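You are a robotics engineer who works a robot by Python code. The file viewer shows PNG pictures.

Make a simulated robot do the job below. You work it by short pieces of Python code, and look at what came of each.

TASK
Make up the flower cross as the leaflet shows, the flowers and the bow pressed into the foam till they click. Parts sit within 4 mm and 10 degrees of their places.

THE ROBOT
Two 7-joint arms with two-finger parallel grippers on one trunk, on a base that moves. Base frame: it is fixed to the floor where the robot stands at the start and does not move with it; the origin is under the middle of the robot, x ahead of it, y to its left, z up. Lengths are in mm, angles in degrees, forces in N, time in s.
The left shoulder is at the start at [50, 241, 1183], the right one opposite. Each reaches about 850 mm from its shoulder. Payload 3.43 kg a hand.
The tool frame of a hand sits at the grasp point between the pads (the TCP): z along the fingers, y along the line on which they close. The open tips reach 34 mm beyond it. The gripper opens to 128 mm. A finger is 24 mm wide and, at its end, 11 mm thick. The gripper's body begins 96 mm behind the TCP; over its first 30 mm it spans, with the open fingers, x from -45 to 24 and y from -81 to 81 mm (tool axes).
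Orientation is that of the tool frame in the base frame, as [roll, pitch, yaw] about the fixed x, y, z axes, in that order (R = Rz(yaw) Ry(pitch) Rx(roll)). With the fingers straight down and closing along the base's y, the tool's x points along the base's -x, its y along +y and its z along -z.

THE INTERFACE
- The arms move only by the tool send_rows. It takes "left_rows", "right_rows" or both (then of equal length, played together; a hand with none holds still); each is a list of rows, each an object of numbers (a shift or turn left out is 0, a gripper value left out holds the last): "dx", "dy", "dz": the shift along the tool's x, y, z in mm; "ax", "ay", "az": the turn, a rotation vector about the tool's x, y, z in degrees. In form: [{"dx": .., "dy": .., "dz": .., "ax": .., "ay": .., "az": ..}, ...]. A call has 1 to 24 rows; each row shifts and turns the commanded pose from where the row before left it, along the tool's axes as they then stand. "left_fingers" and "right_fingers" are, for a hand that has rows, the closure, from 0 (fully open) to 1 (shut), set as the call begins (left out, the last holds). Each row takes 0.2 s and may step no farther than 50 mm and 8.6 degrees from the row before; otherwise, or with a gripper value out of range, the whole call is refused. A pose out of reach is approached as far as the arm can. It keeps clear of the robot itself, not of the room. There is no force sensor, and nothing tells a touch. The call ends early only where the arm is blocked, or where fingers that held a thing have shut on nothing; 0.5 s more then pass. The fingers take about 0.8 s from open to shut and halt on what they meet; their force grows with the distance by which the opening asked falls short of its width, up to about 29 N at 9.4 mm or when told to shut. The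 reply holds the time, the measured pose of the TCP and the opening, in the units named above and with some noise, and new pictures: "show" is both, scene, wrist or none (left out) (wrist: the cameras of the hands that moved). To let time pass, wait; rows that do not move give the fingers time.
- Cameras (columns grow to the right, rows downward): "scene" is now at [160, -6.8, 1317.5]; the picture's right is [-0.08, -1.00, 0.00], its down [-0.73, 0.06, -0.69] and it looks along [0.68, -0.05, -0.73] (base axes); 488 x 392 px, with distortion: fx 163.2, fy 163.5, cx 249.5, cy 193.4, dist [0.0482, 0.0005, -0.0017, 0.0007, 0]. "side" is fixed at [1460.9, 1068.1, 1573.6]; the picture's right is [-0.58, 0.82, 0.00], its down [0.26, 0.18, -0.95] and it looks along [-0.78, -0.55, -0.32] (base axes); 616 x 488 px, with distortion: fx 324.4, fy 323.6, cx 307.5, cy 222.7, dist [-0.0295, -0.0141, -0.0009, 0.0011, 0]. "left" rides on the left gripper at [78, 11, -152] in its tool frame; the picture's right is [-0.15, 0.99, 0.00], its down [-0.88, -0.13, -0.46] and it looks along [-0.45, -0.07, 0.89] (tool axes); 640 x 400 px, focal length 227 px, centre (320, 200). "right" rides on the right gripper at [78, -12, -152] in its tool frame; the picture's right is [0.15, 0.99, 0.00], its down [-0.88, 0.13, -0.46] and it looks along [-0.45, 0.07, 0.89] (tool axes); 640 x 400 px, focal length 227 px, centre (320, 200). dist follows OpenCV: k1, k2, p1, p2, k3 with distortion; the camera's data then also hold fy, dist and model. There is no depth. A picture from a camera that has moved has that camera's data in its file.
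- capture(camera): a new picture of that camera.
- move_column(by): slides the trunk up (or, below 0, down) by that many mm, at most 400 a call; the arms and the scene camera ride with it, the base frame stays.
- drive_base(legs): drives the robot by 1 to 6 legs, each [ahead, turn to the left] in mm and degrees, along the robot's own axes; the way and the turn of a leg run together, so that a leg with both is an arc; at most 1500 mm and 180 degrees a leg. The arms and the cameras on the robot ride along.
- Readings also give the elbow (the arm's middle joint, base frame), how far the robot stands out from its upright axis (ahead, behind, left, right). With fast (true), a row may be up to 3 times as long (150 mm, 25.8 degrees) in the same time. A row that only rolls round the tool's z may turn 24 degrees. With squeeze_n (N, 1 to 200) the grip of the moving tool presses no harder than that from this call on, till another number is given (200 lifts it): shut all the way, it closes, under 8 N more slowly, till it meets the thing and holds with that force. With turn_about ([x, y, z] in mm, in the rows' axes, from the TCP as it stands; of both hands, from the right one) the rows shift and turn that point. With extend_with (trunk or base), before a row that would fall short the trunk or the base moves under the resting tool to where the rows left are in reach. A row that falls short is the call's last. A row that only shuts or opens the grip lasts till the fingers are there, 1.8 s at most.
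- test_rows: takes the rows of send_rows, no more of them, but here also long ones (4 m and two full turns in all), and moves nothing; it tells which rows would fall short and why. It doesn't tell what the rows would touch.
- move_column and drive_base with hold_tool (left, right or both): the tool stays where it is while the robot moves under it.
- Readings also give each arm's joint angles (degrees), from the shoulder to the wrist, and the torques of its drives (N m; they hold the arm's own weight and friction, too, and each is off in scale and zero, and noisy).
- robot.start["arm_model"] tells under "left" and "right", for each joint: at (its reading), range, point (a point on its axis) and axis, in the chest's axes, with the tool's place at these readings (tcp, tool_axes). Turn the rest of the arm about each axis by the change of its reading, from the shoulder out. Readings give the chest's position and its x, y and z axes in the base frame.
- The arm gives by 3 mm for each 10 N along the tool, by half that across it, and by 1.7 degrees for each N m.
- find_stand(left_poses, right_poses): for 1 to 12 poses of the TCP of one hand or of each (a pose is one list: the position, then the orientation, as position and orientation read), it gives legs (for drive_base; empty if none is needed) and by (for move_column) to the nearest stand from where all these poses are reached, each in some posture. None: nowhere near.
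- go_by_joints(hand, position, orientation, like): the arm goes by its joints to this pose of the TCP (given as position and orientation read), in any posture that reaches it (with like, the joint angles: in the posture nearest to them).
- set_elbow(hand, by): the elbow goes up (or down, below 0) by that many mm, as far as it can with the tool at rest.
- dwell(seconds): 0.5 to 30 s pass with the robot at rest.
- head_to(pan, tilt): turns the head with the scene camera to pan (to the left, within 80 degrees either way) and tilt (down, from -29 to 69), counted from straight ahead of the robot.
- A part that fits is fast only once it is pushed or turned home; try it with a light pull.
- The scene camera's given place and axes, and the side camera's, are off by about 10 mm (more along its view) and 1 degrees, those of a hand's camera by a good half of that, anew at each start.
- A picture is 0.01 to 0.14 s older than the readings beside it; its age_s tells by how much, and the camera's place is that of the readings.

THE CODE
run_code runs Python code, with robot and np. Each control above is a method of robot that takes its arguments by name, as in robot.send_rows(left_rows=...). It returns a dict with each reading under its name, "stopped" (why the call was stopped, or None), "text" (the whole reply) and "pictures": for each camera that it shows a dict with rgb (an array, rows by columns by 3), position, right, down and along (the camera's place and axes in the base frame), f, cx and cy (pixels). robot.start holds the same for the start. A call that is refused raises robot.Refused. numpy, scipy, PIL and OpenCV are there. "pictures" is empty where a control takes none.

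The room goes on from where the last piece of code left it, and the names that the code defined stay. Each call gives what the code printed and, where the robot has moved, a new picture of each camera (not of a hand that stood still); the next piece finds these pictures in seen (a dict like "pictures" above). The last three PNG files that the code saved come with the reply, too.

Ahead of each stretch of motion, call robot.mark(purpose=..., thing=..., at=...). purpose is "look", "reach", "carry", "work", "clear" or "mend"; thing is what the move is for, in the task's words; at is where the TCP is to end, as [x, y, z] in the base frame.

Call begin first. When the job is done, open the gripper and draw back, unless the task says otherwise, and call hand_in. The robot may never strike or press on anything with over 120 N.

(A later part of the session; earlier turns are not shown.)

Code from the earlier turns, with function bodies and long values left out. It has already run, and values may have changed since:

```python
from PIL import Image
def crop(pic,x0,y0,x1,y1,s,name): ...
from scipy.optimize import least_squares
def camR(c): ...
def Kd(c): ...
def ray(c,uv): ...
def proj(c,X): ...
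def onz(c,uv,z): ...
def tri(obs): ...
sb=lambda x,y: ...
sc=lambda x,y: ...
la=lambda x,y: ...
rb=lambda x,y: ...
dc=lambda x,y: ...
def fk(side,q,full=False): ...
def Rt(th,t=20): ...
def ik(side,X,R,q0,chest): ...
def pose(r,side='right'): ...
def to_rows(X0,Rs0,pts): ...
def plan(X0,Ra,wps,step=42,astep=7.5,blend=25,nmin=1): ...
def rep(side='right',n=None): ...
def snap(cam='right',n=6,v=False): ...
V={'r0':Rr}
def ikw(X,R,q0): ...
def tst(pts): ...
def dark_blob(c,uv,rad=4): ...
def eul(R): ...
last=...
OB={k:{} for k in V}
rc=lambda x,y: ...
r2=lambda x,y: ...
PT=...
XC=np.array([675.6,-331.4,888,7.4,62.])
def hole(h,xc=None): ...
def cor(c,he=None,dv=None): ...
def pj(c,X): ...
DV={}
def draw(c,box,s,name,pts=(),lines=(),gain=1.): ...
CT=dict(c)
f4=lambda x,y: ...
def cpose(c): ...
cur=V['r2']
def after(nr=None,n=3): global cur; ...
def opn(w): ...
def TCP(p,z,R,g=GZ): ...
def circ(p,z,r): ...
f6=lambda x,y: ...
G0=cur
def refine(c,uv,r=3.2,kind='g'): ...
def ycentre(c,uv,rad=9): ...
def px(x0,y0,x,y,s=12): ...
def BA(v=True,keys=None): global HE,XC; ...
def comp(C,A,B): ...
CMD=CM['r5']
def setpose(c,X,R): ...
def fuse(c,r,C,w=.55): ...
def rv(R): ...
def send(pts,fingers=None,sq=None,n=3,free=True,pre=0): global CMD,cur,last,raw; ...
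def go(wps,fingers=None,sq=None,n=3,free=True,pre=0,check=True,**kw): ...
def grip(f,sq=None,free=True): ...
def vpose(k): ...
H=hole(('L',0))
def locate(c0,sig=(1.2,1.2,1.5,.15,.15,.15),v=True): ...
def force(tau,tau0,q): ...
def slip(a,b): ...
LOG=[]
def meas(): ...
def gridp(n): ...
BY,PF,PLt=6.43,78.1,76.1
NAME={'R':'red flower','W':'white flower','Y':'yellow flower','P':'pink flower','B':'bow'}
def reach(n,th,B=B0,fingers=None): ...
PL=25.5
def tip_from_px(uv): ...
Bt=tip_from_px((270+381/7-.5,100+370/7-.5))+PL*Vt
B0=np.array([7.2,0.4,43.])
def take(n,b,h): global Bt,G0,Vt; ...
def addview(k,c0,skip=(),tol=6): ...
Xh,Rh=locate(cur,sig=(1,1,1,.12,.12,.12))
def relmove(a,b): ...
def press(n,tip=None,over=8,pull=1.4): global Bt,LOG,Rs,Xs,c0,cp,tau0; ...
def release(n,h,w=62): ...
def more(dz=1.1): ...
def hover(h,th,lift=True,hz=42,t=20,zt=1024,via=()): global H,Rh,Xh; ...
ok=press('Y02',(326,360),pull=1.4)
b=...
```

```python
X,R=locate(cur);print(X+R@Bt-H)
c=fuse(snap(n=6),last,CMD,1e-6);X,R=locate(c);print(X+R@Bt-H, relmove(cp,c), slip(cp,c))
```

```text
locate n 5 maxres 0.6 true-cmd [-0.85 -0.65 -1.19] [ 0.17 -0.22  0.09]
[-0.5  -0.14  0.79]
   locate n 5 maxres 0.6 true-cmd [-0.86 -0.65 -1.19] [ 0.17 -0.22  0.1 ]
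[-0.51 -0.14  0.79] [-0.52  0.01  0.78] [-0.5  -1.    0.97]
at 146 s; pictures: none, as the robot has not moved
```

```python
def reach(n,th,B=B0,fingers=None,via=(),step=44):
    R=Rt(th);p=gridp(n);X=p-R@B
    robot.mark(purpose='reach',thing=NAME[n[0]],at=X.round().tolist())
    go([(np.r_[CMD[0][:2],1008],CMD[1])]+[(np.r_[q,1007],Rt(a)) for q,a in via]+[(np.r_[X[:2],1005],R),(X,R)],fingers=fingers,step=step)
    Xt,Rr_=locate(cur,sig=(.7,.7,.7,.1,.1,.1));b=Rr_.T@(p-Xt);print('   collar in tool',b,last['right_joint angles'])
    k=cor(cur,dv=DV['tmp'])
    draw(cur,(260,110,390,240),6,'a.png',[pj(k,p),pj(k,p+[0,0,29])],[pj(k,circ(p,p[2]+29,24)),pj(k,circ(p,p[2],8))],gain=1.3)
    return b
b=reach('P22',-12,B0,via=[([568,-255],22)])
```

```text
t 149.1 rows 15 cmd [644.45  80.38 935.88] read-cmd [ 2.25  0.92 -0.58] [ 1.95 -0.   -1.58] [ 0.13  0.18 -0.27] w 61.3 tau [15.12, 0.48, 6.26, 0.03, -0.48, -0.08, -0.03]
   locate n 5 maxres 1.5 true-cmd [ 1.51  0.81 -1.53] [ 0.06  0.07 -0.25]
   collar in tool [ 7.85 -0.71 41.13] [93.3, 14.7, -99.7, 80.0, 75.0, -85.3, 101.2]
at 149 s; pictures: scene, right, side, a.png
```

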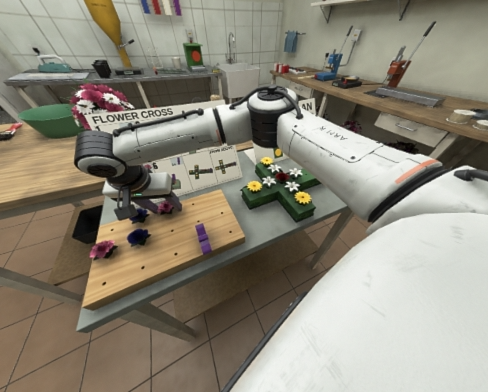

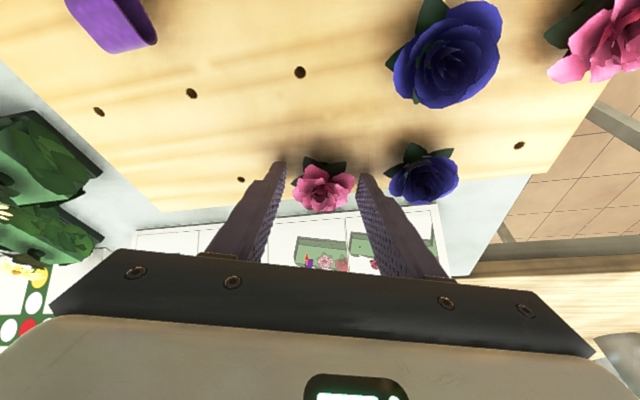

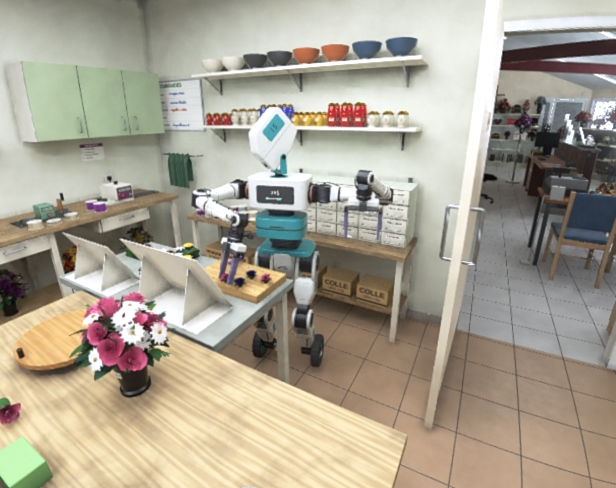

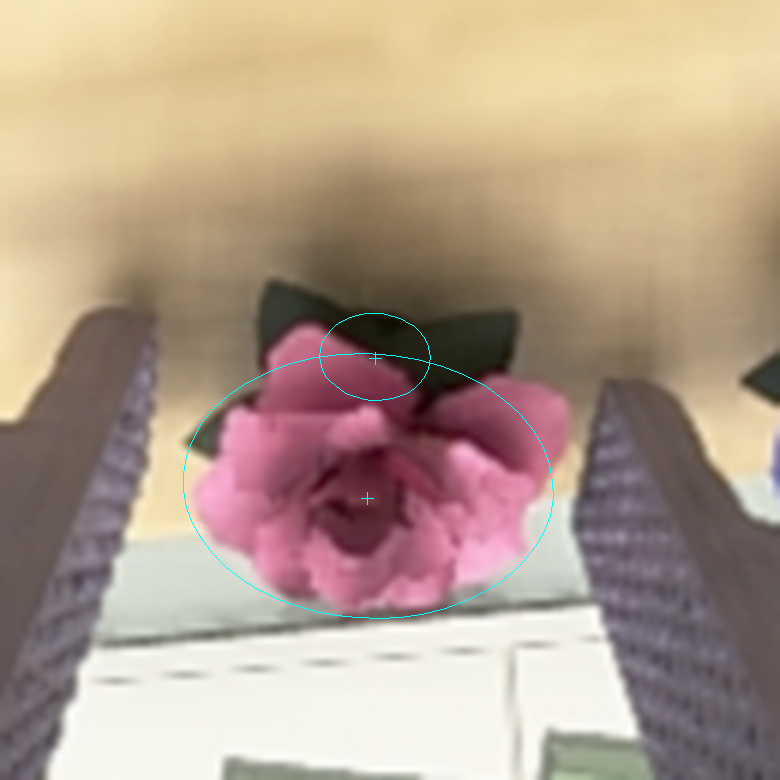

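```python
take('P22',b,('L',2))
assert 44<last['right_gripper_width']<53
hover(('L',2),-68)
```

```text
t 150.3 rows 2 cmd [644.32  79.75 935.88] read-cmd [ 1.78 -0.45 -0.58] [ 0.05  0.41 -0.54] [ 0.28 -0.06 -0.2 ] w 46.5 tau [14.67, -0.32, 6.35, -0.43, -0.42, -0.2, -0.07]
   locate n 5 maxres 1.5 true-cmd [ 1.21  0.25 -0.78] [ 0.11 -0.02 -0.23]
   collar in tool [ 8.    0.49 41.88] moved px [ 1.25 -0.5   0.96]
t 154.2 rows 17 cmd [ 664.5  -435.72  986.4 ] read-cmd [-0.7  -1.78 -1.4 ] [ 0.3  -0.78 -0.89] [-0.09 -0.04 -0.3 ] w 46.5 tau [7.59, -1.91, 6.79, 0.56, -0.34, -0.12, -0.11]
   locate n 1 maxres 0.5 true-cmd [ 0.4  -0.24 -0.56] [-0.02 -0.05 -0.15]
   collar - hole [ 0.42 -0.26 41.45] lean [0.05 0.06] slip [0.25 0.   0.86]
   predicted tip at [344.17 340.88] [101.4, 85.3, -97.9, 100.2, 72.0, -98.2, 103.3]
at 154 s; pictures: scene, right, side, a.png
```

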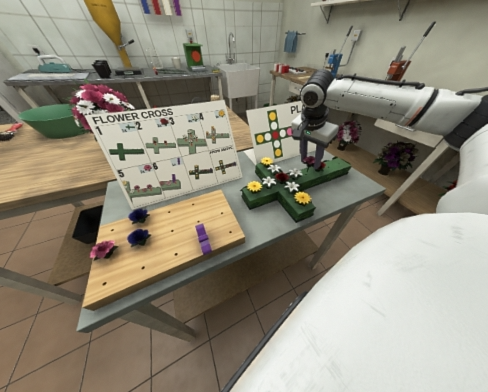

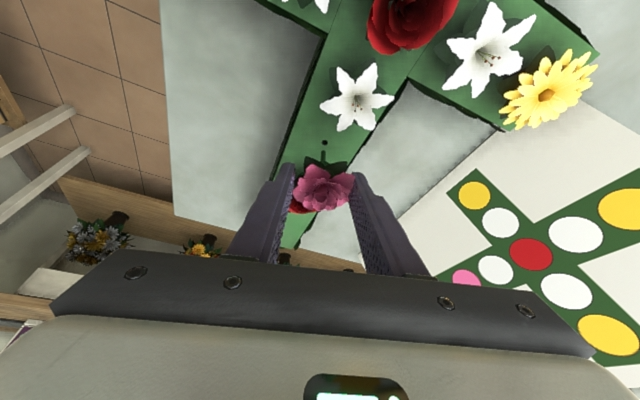

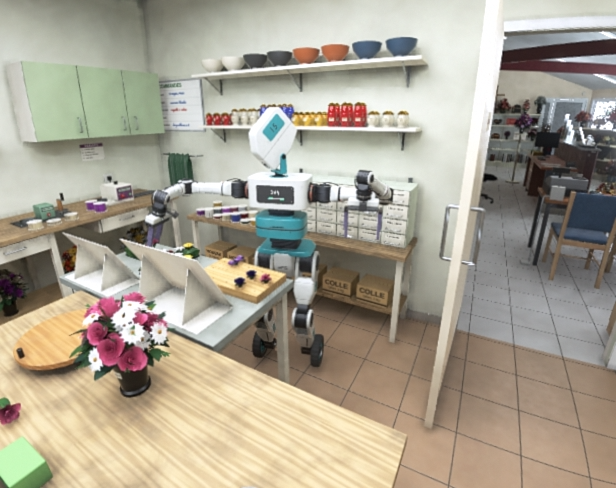

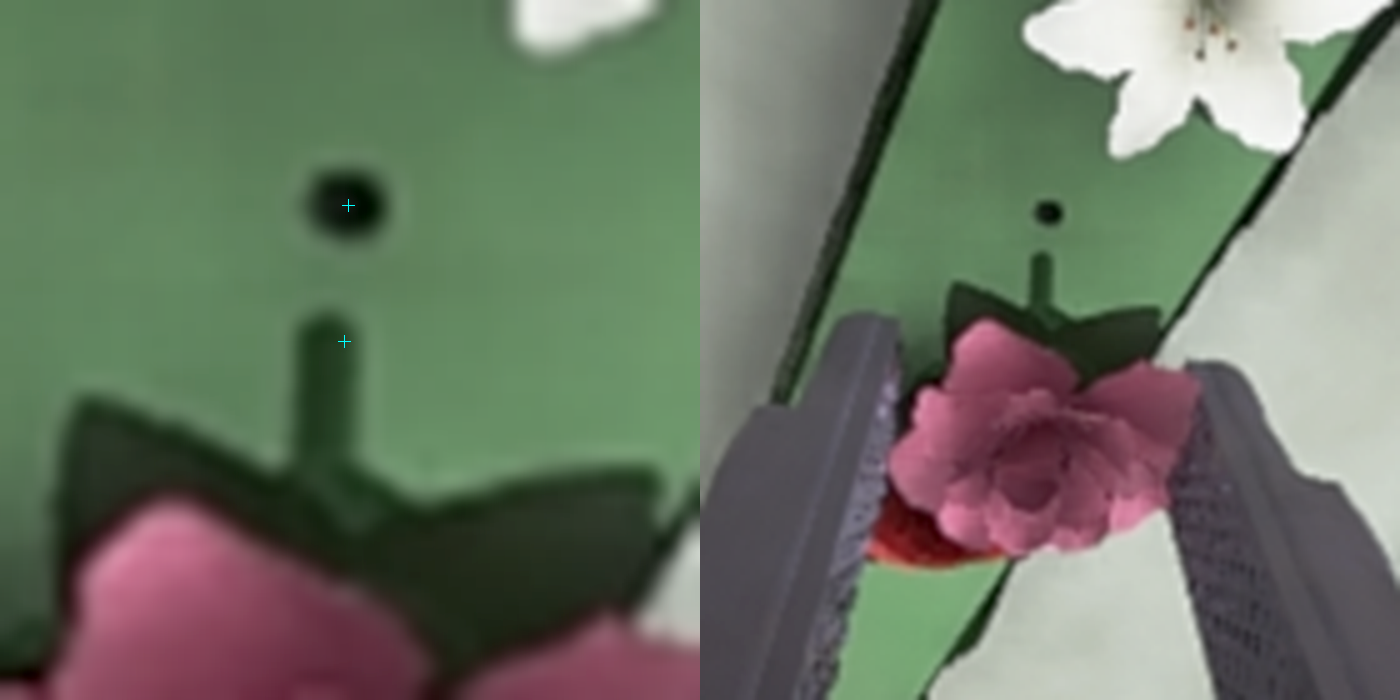

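```python
for nm,h in (('Ya',('A',2)),('Yb',('A',-2)),('Yc',('L',-2))):PT[nm]=hole(h)+[0,0,29.7]
print(addview('hL2',cur));Xh,Rh=locate(cur,sig=(.8,.8,.8,.1,.1,.1))
ok=press('P22',(327,337),pull=1.5)
```

```text
{('L', 2): [-0.7, 0.1], 'Ya': [0.7, -0.8]}
   locate n 2 maxres 1.1 true-cmd [ 0.66 -0.78 -1.41] [-0.01 -0.05 -0.21]
   tip correction [ 0.11 -1.19 -0.04]
t 155.2 rows 4 cmd [ 665.15 -434.78  960.4 ] read-cmd [-0.35 -1.22  0.6 ] [0.53 0.74 0.42] [-0.37 -0.15 -0.2 ] w 46.5 tau [7.03, -2.02, 6.64, 0.93, 0.13, 0.22, -0.07]
t 156.6 rows 6 cmd [ 665.15 -434.78  936.4 ] read-cmd [-2.45 -1.72  8.  ] [-0.32 -0.36  9.1 ] [-0.3  -0.32 -0.53] w 46.5 tau [1.63, -4.33, 2.36, 2.65, 2.0, 1.53, 0.05]
t 157.3 rows 3 cmd [ 665.15 -434.78  946.71] read-cmd [-2.35 -1.82 -2.31] [ 0.84 -0.57 -1.83] [-0.34 -0.24 -0.57] w 46.5 tau [7.63, -2.63, 7.45, 2.28, 0.53, 0.16, -0.12]
[[ 16.    -0.84   0.01  15.91  -0.21   1.03  -1.42   0.  ]
 [ -8.    -1.59  -0.83   0.77   1.65   6.5  -19.28  -0.25]
 [  2.31  -1.18  -0.7    0.2   -2.82   3.77   1.79  -0.25]] moved under the pull [ 0.04 -0.05 -0.01]
HOLDS
at 157 s; pictures: scene, right, side
```

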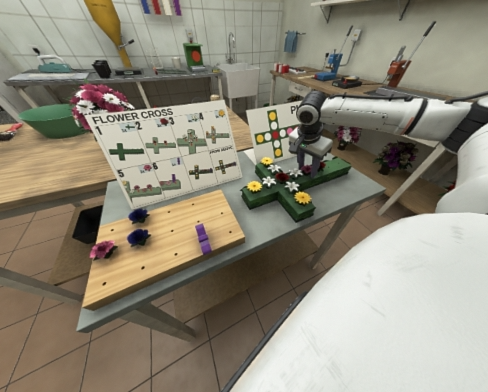

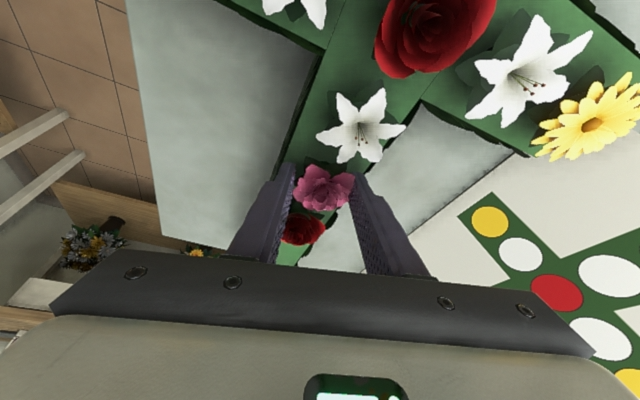

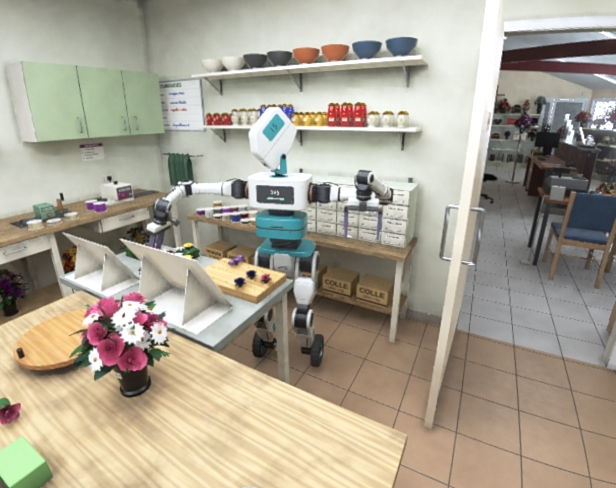

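```python
up=release('P22',('L',2))
if up>0.4:b=reach('P10',-2,B0)
```

```text
t 158.1 rows 1 cmd [ 665.15 -434.78  946.71] read-cmd [ 0.35 -0.22 -1.41] [-0.08  0.4  -1.37] [-0.07  0.17  0.13] w 61.5 tau [7.6, -1.89, 6.67, 0.18, -0.31, -0.28, -0.11]
   on release hand moved [0.52 2.33 1.21] pull was [-3.01  4.24  1.92] flower px [-2.25  0.25  0.96]
t 162.8 rows 21 cmd [549.7  221.49 935.88] read-cmd [-0.1   0.21 -0.88] [-0.4  -0.65 -1.14] [-0.1  -0.1  -0.13] w 61.5 tau [14.24, 0.42, 5.8, 0.23, -0.41, -0.09, -0.02]
   locate n 8 maxres 1.9 true-cmd [-0.94  0.52 -1.63] [-0.   -0.15 -0.11]
   collar in tool [ 5.85 -0.07 41.78] [90.7, -10.5, -96.8, 63.4, 73.6, -87.1, 99.2]
at 163 s; pictures: scene, right, side, a.png
```

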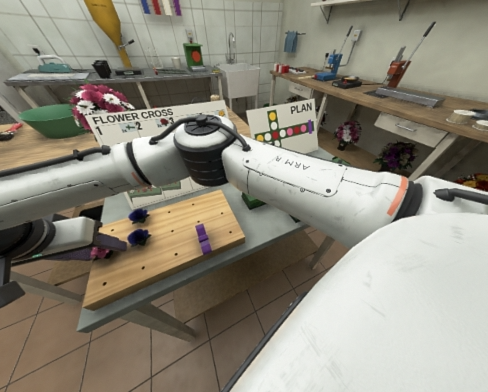

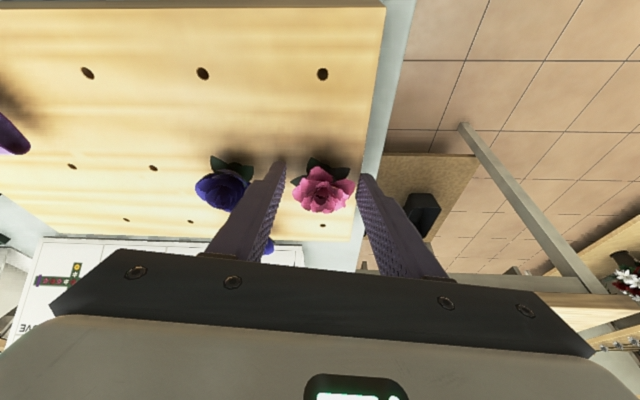

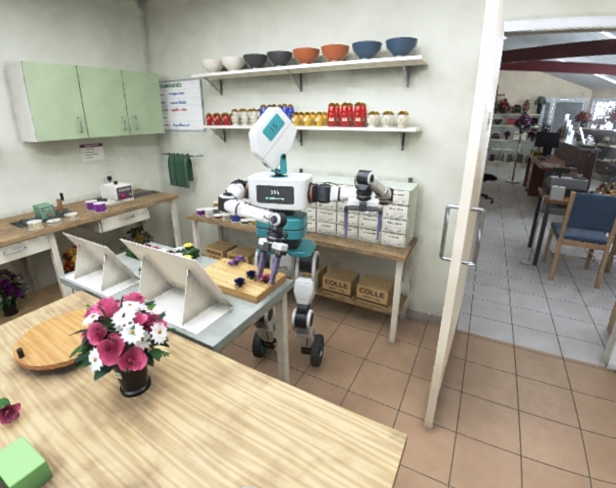

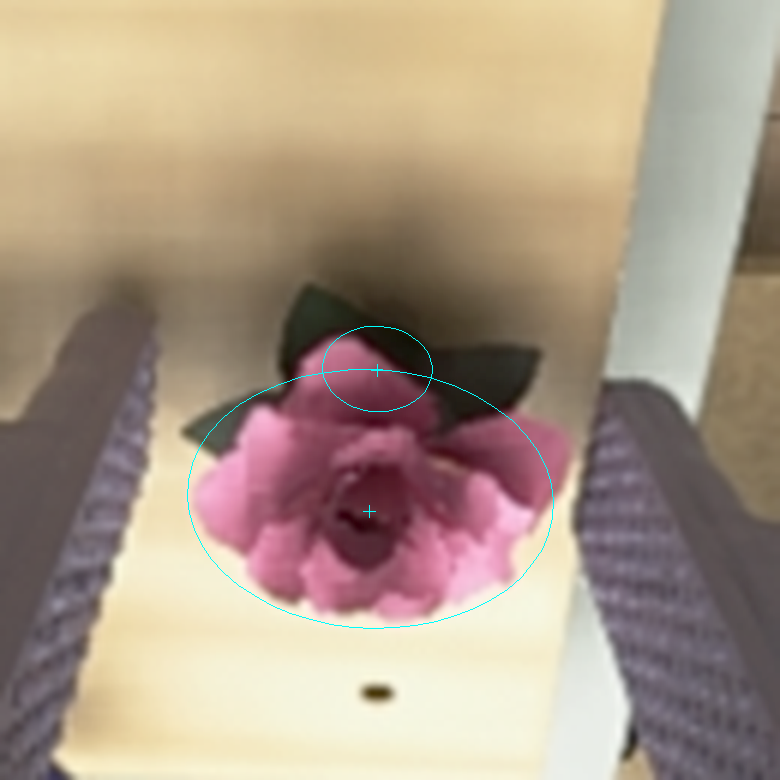

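```python
take('P10',b,('L',4))
assert 44<last['right_gripper_width']<53
hover(('L',4),-60)
print(OB['hL4'].keys())
```

```text
t 163.9 rows 1 cmd [549.7  221.49 935.88] read-cmd [-0.    0.21 -0.98] [-0.29 -0.56 -1.22] [-0.01 -0.3  -0.2 ] w 48.0 tau [14.05, 0.09, 5.66, -0.1, -0.43, -0.16, -0.07]
   locate n 8 maxres 1.8 true-cmd [-0.9   0.61 -1.68] [ 0.05 -0.15 -0.09]
   collar in tool [ 5.86 -0.2  41.72] moved px [0.   0.   0.99]
t 168.9 rows 23 cmd [ 676.2  -549.52  985.52] read-cmd [-2.1  -2.48 -0.52] [-2.15 -1.49 -0.86] [ 0.01 -0.21 -0.33] w 48.0 tau [5.45, -1.0, 6.82, 0.92, -0.33, 0.09, -0.07]
   locate n 1 maxres 0.5 true-cmd [-1.4  -1.22 -0.31] [ 0.   -0.07 -0.19]
   collar - hole [-1.38 -1.23 41.69] lean [ 0.05 -0.1 ] slip [0.25 0.25 0.91]
   predicted tip at [329.97 369.99] [95.4, 94.1, -90.6, 88.4, 70.0, -89.7, 75.8]
dict_keys([('L', 4)])
at 169 s; pictures: scene, right, side, a.png
```

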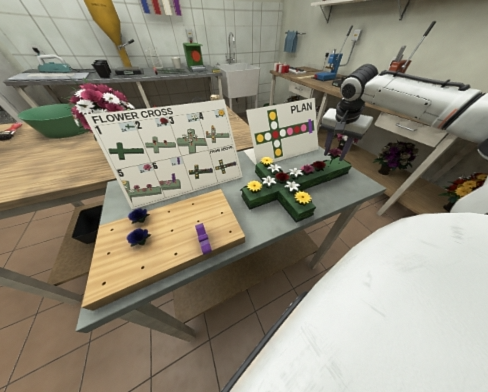

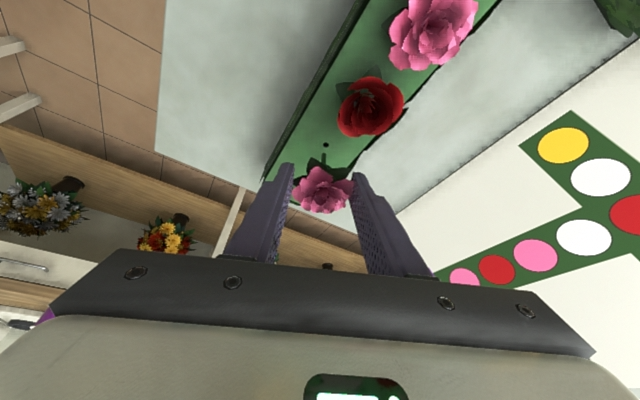

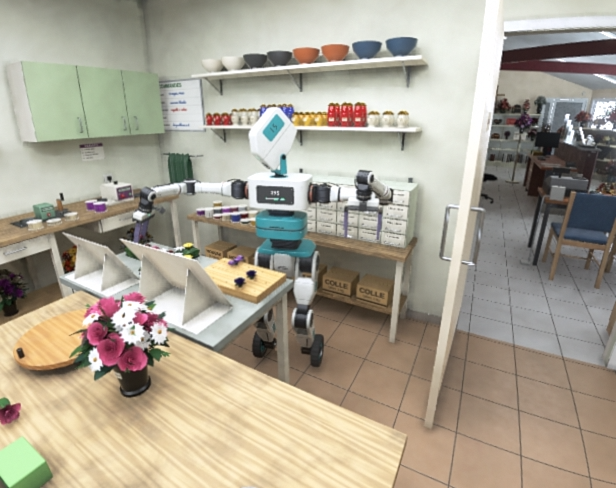

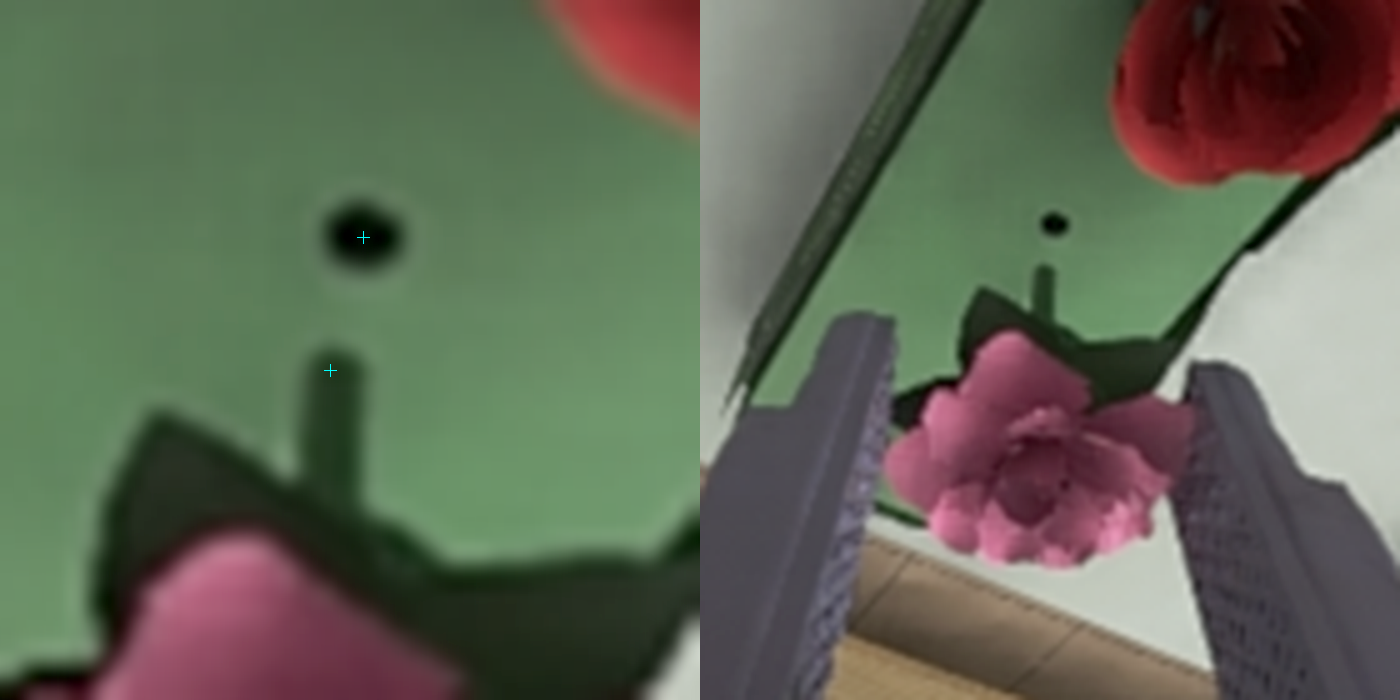

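```python
ok=press('P10',(333,371),pull=1.4)
```

```text
tip correction [-0.04  0.22  0.02]
t 170.2 rows 4 cmd [ 677.02 -548.66  959.52] read-cmd [-3.32 -1.34 -3.02] [-2.83  0.09 -2.01] [-0.13 -0.18 -0.37] w 48.0 tau [5.55, -1.82, 6.95, 0.9, 0.02, 0.05, -0.09]
t 171.2 rows 4 cmd [ 677.02 -548.66  935.52] read-cmd [-2.22 -2.64  6.88] [-1.3  -1.08  6.79] [-0.34 -0.41 -0.33] w 48.0 tau [0.41, -2.66, 1.68, 2.33, 1.8, 0.77, 0.1]
t 172.0 rows 3 cmd [ 677.02 -548.66  945.2 ] read-cmd [-2.02 -2.64 -2.8 ] [-0.58 -0.78 -1.7 ] [-0.44 -0.04 -0.37] w 48.0 tau [5.83, -1.3, 7.36, 1.96, 0.81, -0.02, -0.07]
[[ 16.    -1.96   0.22  13.51   0.62   0.93  -0.39   0.  ]
 [ -8.     0.58  -0.8   -0.96   2.     2.95 -18.1    0.  ]
 [  1.68   0.49  -0.58  -0.68  -3.11   3.25   2.75   0.  ]] moved under the pull [ 0.09  0.04 -0.2 ]
HOLDS
at 172 s; pictures: scene, right, side
```

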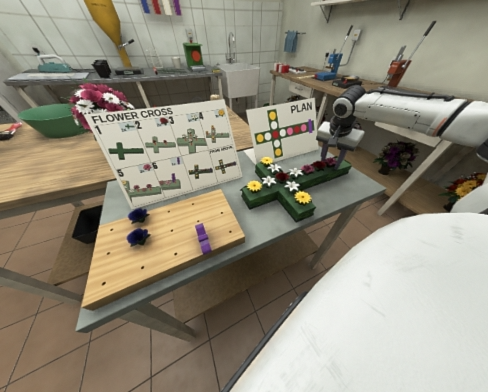

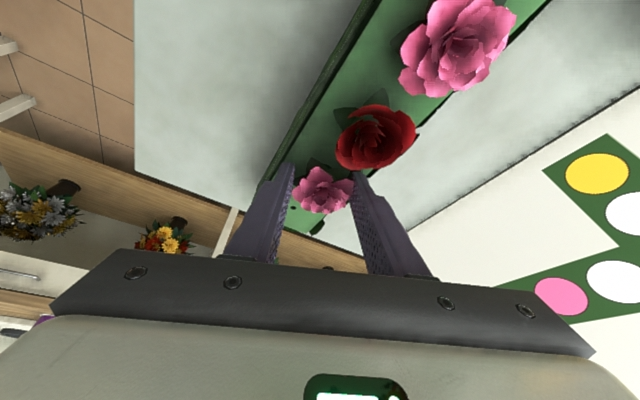

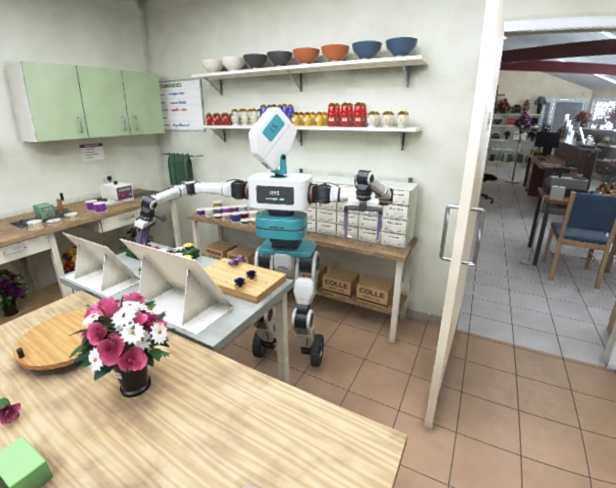

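```python
up=release('P10',('L',4))
def fitview(k):
    ob=OB[k];n=[h for h in ob if isinstance(h,tuple) or h[0]=='h']
    P3=np.array([hole(h) if isinstance(h,tuple) else PT[h] for h in n]);U=np.array([ob[h] for h in n])
    r=least_squares(lambda d:np.r_[d/[1,1,1,.12,.12,.12],((pj(cor(V[k],dv=d),P3)-U)/.15).ravel()],np.zeros(6),loss='soft_l1');return cor(V[k],dv=r.x)
def box(p,yaw,a,b_,z):
    an=np.radians(yaw);f=np.array([np.cos(an),np.sin(an),0]);l=np.array([-np.sin(an),np.cos(an),0])
    return np.array([p+i*a*f+j*b_*l+[0,0,z] for i,j in((1,1),(1,-1),(-1,-1),(-1,1),(1,1))])
pb=gridp('B03');ims=[]
for k,bx in (('gY14',(370,0,520,150)),('gW04',(350,65,500,215)),('gW12',(85,60,235,210)),('hA-2',(450,175,600,325))):
    c=fitview(k);ims.append(draw(V[k],bx,4,None,lines=[pj(c,box(pb,BY,45,10.5,28)),pj(c,box(pb,BY,8,12,31)),pj(c,circ(pb,pb[2],8))],gain=1.2))
Image.fromarray(np.vstack([np.hstack(ims[:2]),np.hstack(ims[2:])])).save('a.png')
c=fitview('hL3')
draw(V['hL3'],(165,105,295,205),10,'b.png',lines=[pj(c,box(hole(('L',5)),XC[3],35,35,0))],gain=1.2)
```

```text
t 173.1 rows 1 cmd [ 677.02 -548.66  945.2 ] read-cmd [-3.42  0.06  0.6 ] [-2.17  2.25 -0.62] [ 0.05 -0.29 -0.3 ] w 62.2 tau [5.74, 0.08, 6.74, 0.12, -0.39, 0.01, -0.1]
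   on release hand moved [-0.72  2.73  1.97] pull was [-2.58  5.    1.73] flower px [-1.25  0.75  0.97]
at 173 s; pictures: scene, right, side, a.png, b.png
```

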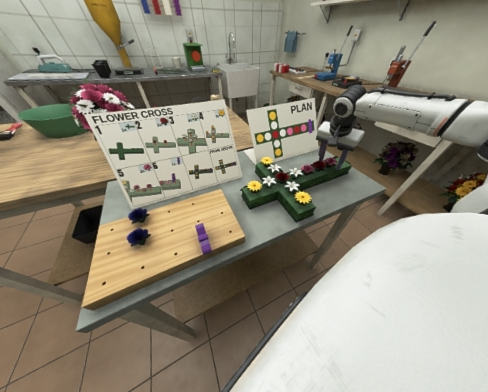

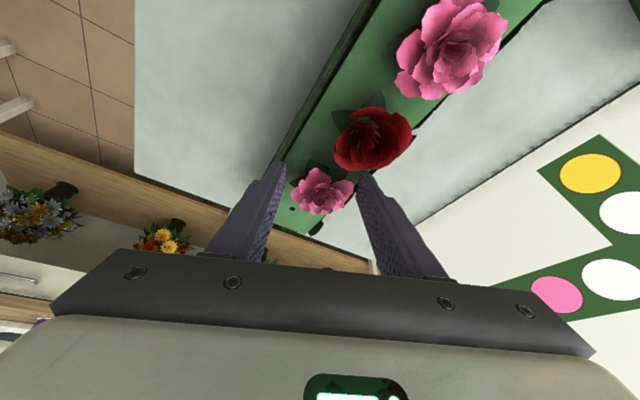

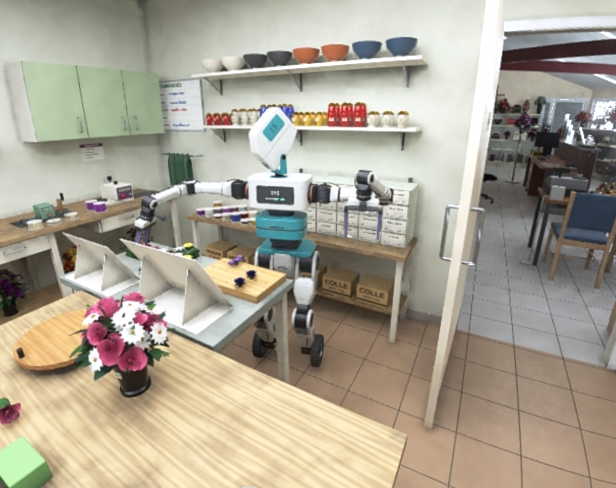

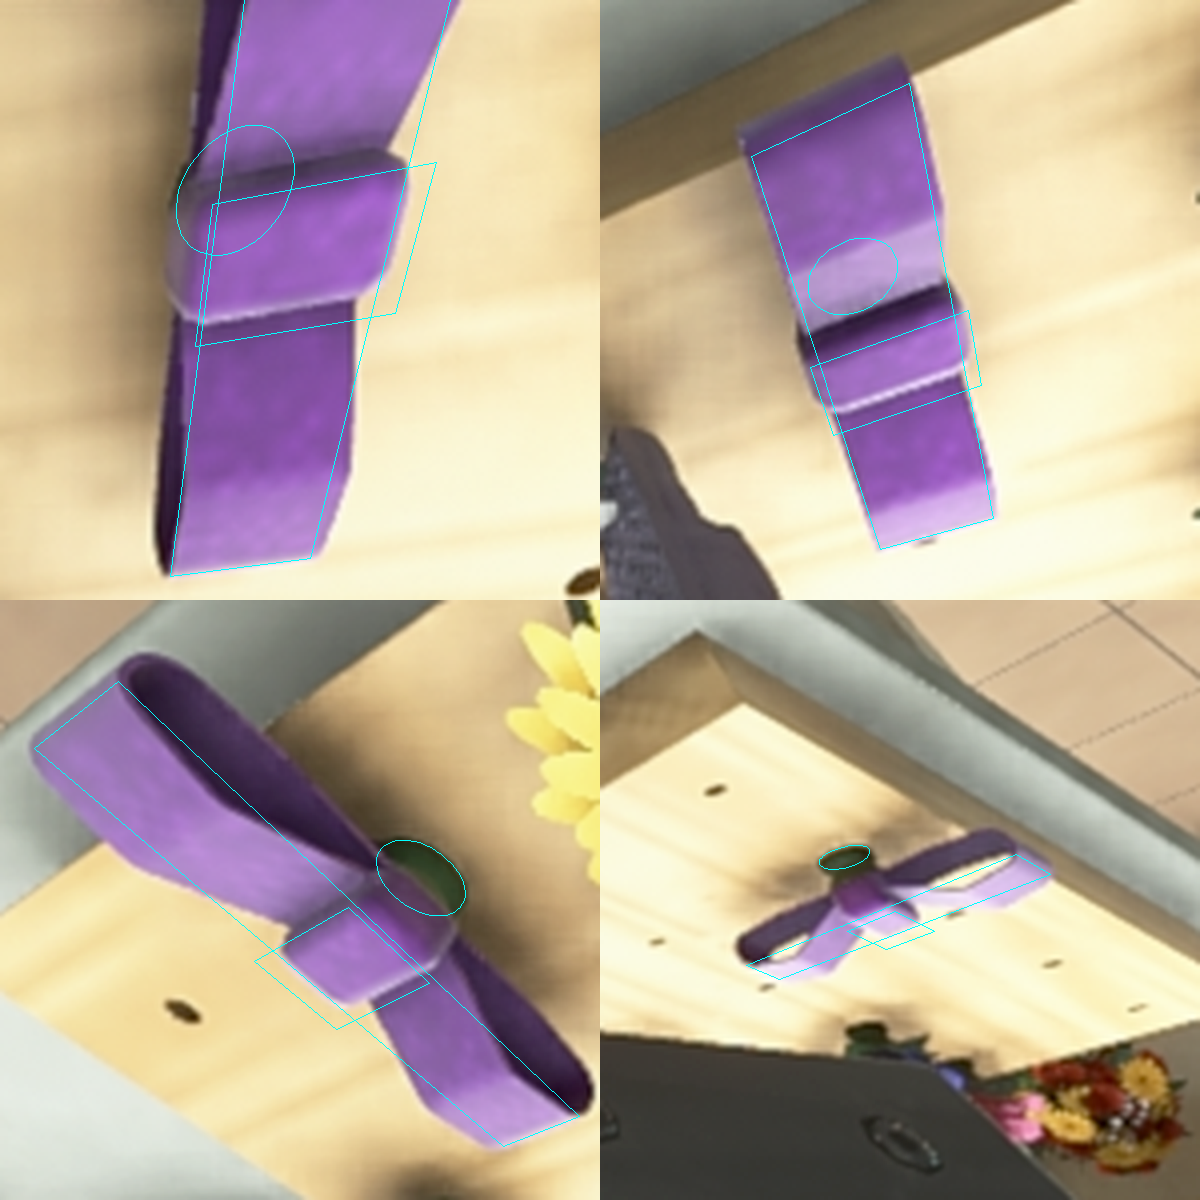

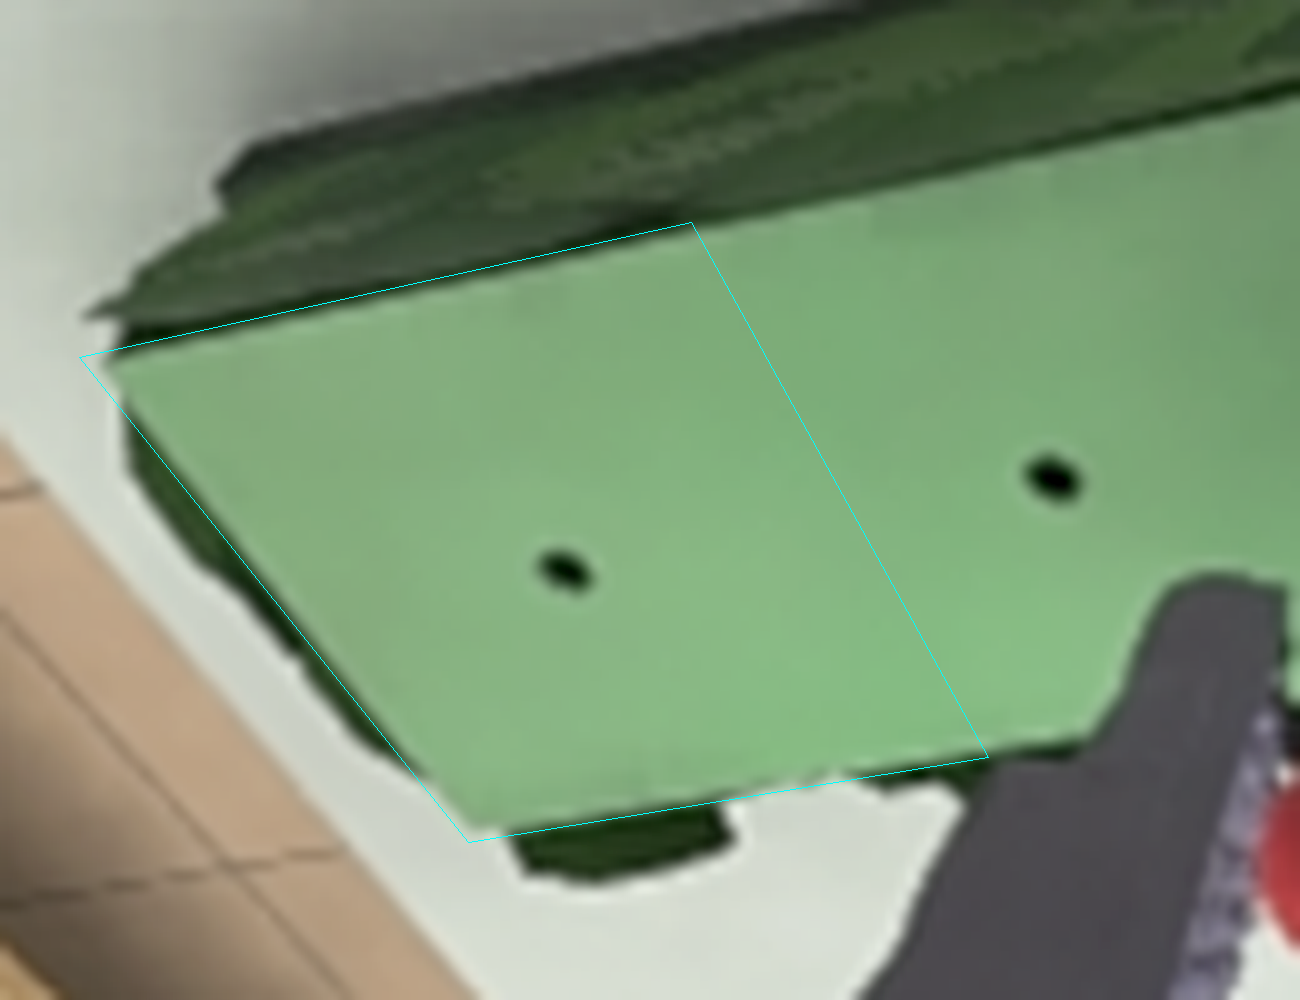

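```python
b=reach('B03',6.4,np.array([7.2,0.1,41.5]))
k=cor(cur,dv=DV['tmp'])
draw(cur,(250,90,400,240),6,'a.png',lines=[pj(k,box(pb,BY,45,10.5,28)),pj(k,box(pb,BY,7,12,28))],gain=1.2);
```

```text
t 177.2 rows 18 cmd [498.24 -14.93 934.47] read-cmd [ 0.16  0.03 -1.97] [-0.69 -0.11 -1.39] [ 0.13 -0.29 -0.37] w 62.2 tau [10.51, 0.37, 5.74, 0.88, -0.5, -0.15, -0.04]
   locate n 7 maxres 2.0 true-cmd [-0.17  0.53 -1.4 ] [ 0.13 -0.35 -0.28]
   collar in tool [ 6.87 -0.47 40.18] [92.1, 33.2, -98.4, 128.1, 67.9, -90.6, 111.9]
at 177 s; pictures: scene, right, side, a.png
```

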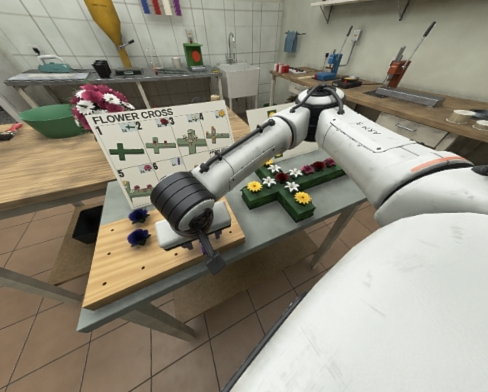

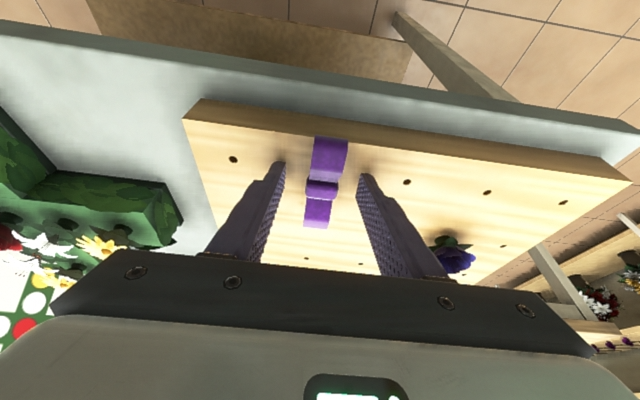

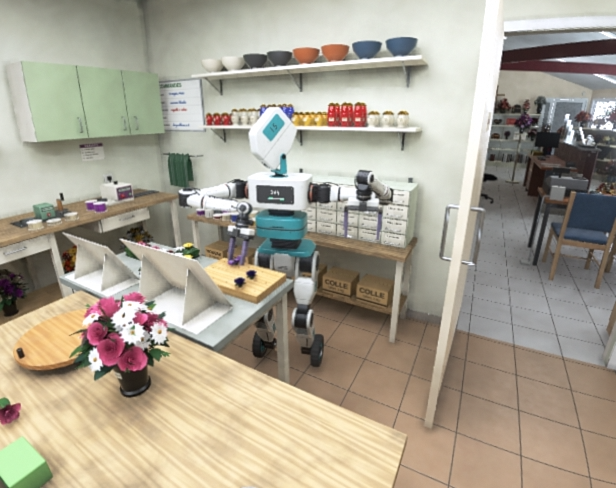

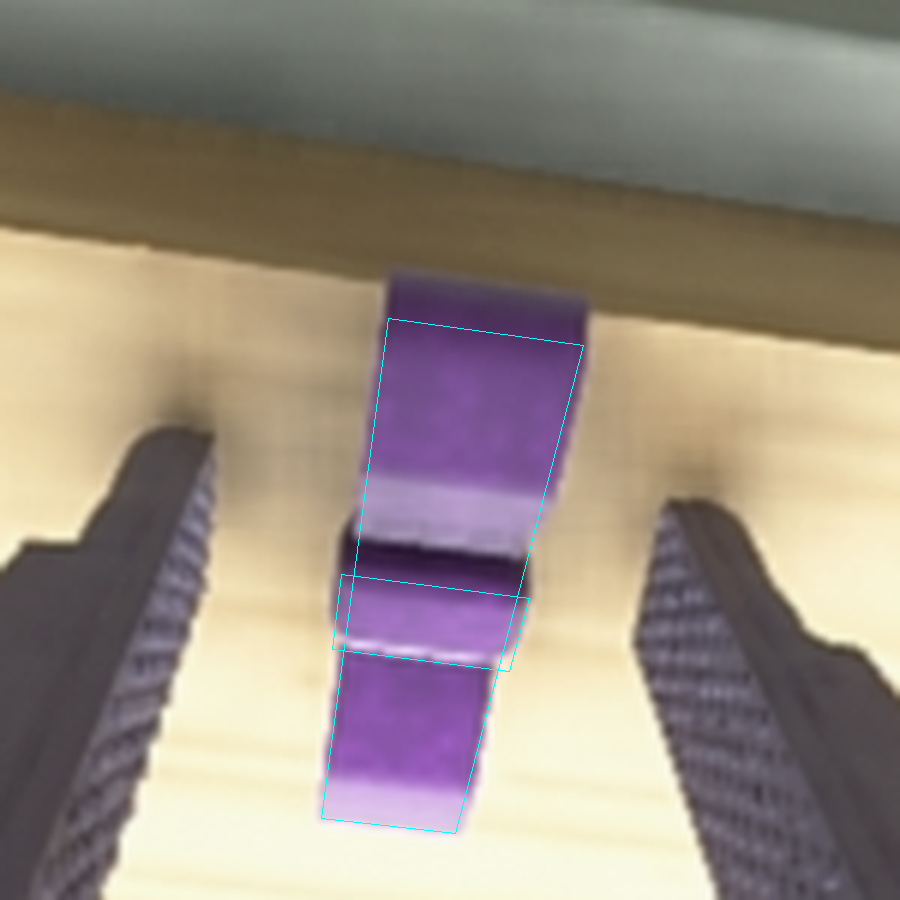

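```python
ca=cur
take('B03',b,('L',5))
Image.fromarray(np.hstack([draw(c,(270,120,380,240),6,None,gain=1.3) for c in (ca,cur)])).save('b.png')
assert 18<last['right_gripper_width']<28
hover(('L',5),6.4,hz=36,via=[([585,-220],6.4)])
k=cor(cur,dv=DV['tmp'])
draw(cur,(265,85,445,235),7,'a.png',lines=[pj(k,box(hole(('L',5)),XC[3],34,34,0))],gain=1.2);
S7=snap('scene',6);draw(S7,(310,125,370,185),14,'c.png',gain=1.5);
```

```text
t 178.1 rows 1 cmd [498.24 -14.93 934.47] read-cmd [-0.84  0.63 -1.47] [ 0.44  0.38 -1.47] [ 0.21 -0.18 -0.33] w 25.0 tau [11.23, -0.56, 5.94, 0.69, -0.41, -0.23, -0.07]
   locate n 7 maxres 1.0 true-cmd [-0.44  0.4  -0.86] [ 0.2  -0.15 -0.26]
   collar in tool [ 6.66 -0.45 40.81] moved px [0.75 0.25 0.59]
t 182.5 rows 20 cmd [ 679.17 -615.29  978.93] read-cmd [-2.37 -1.41 -3.13] [-4.14 -0.28 -2.34] [ 0.21 -0.18 -0.33] w 25.0 tau [2.92, -1.87, 6.79, 1.09, -0.06, 0.25, -0.03]
   locate n 0 maxres 0.0 true-cmd [-1.46 -0.38 -1.23] [ 0.09 -0.08 -0.16]
   collar - hole [-1.41 -0.34 34.78] lean [0.07 0.11] slip [0.   0.   0.96]
   predicted tip at [327.58 361.34] [98.3, 101.4, -93.0, 70.4, 92.3, -74.8, -15.8]
at 183 s; pictures: scene, right, side, b.png, a.png, c.png
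```

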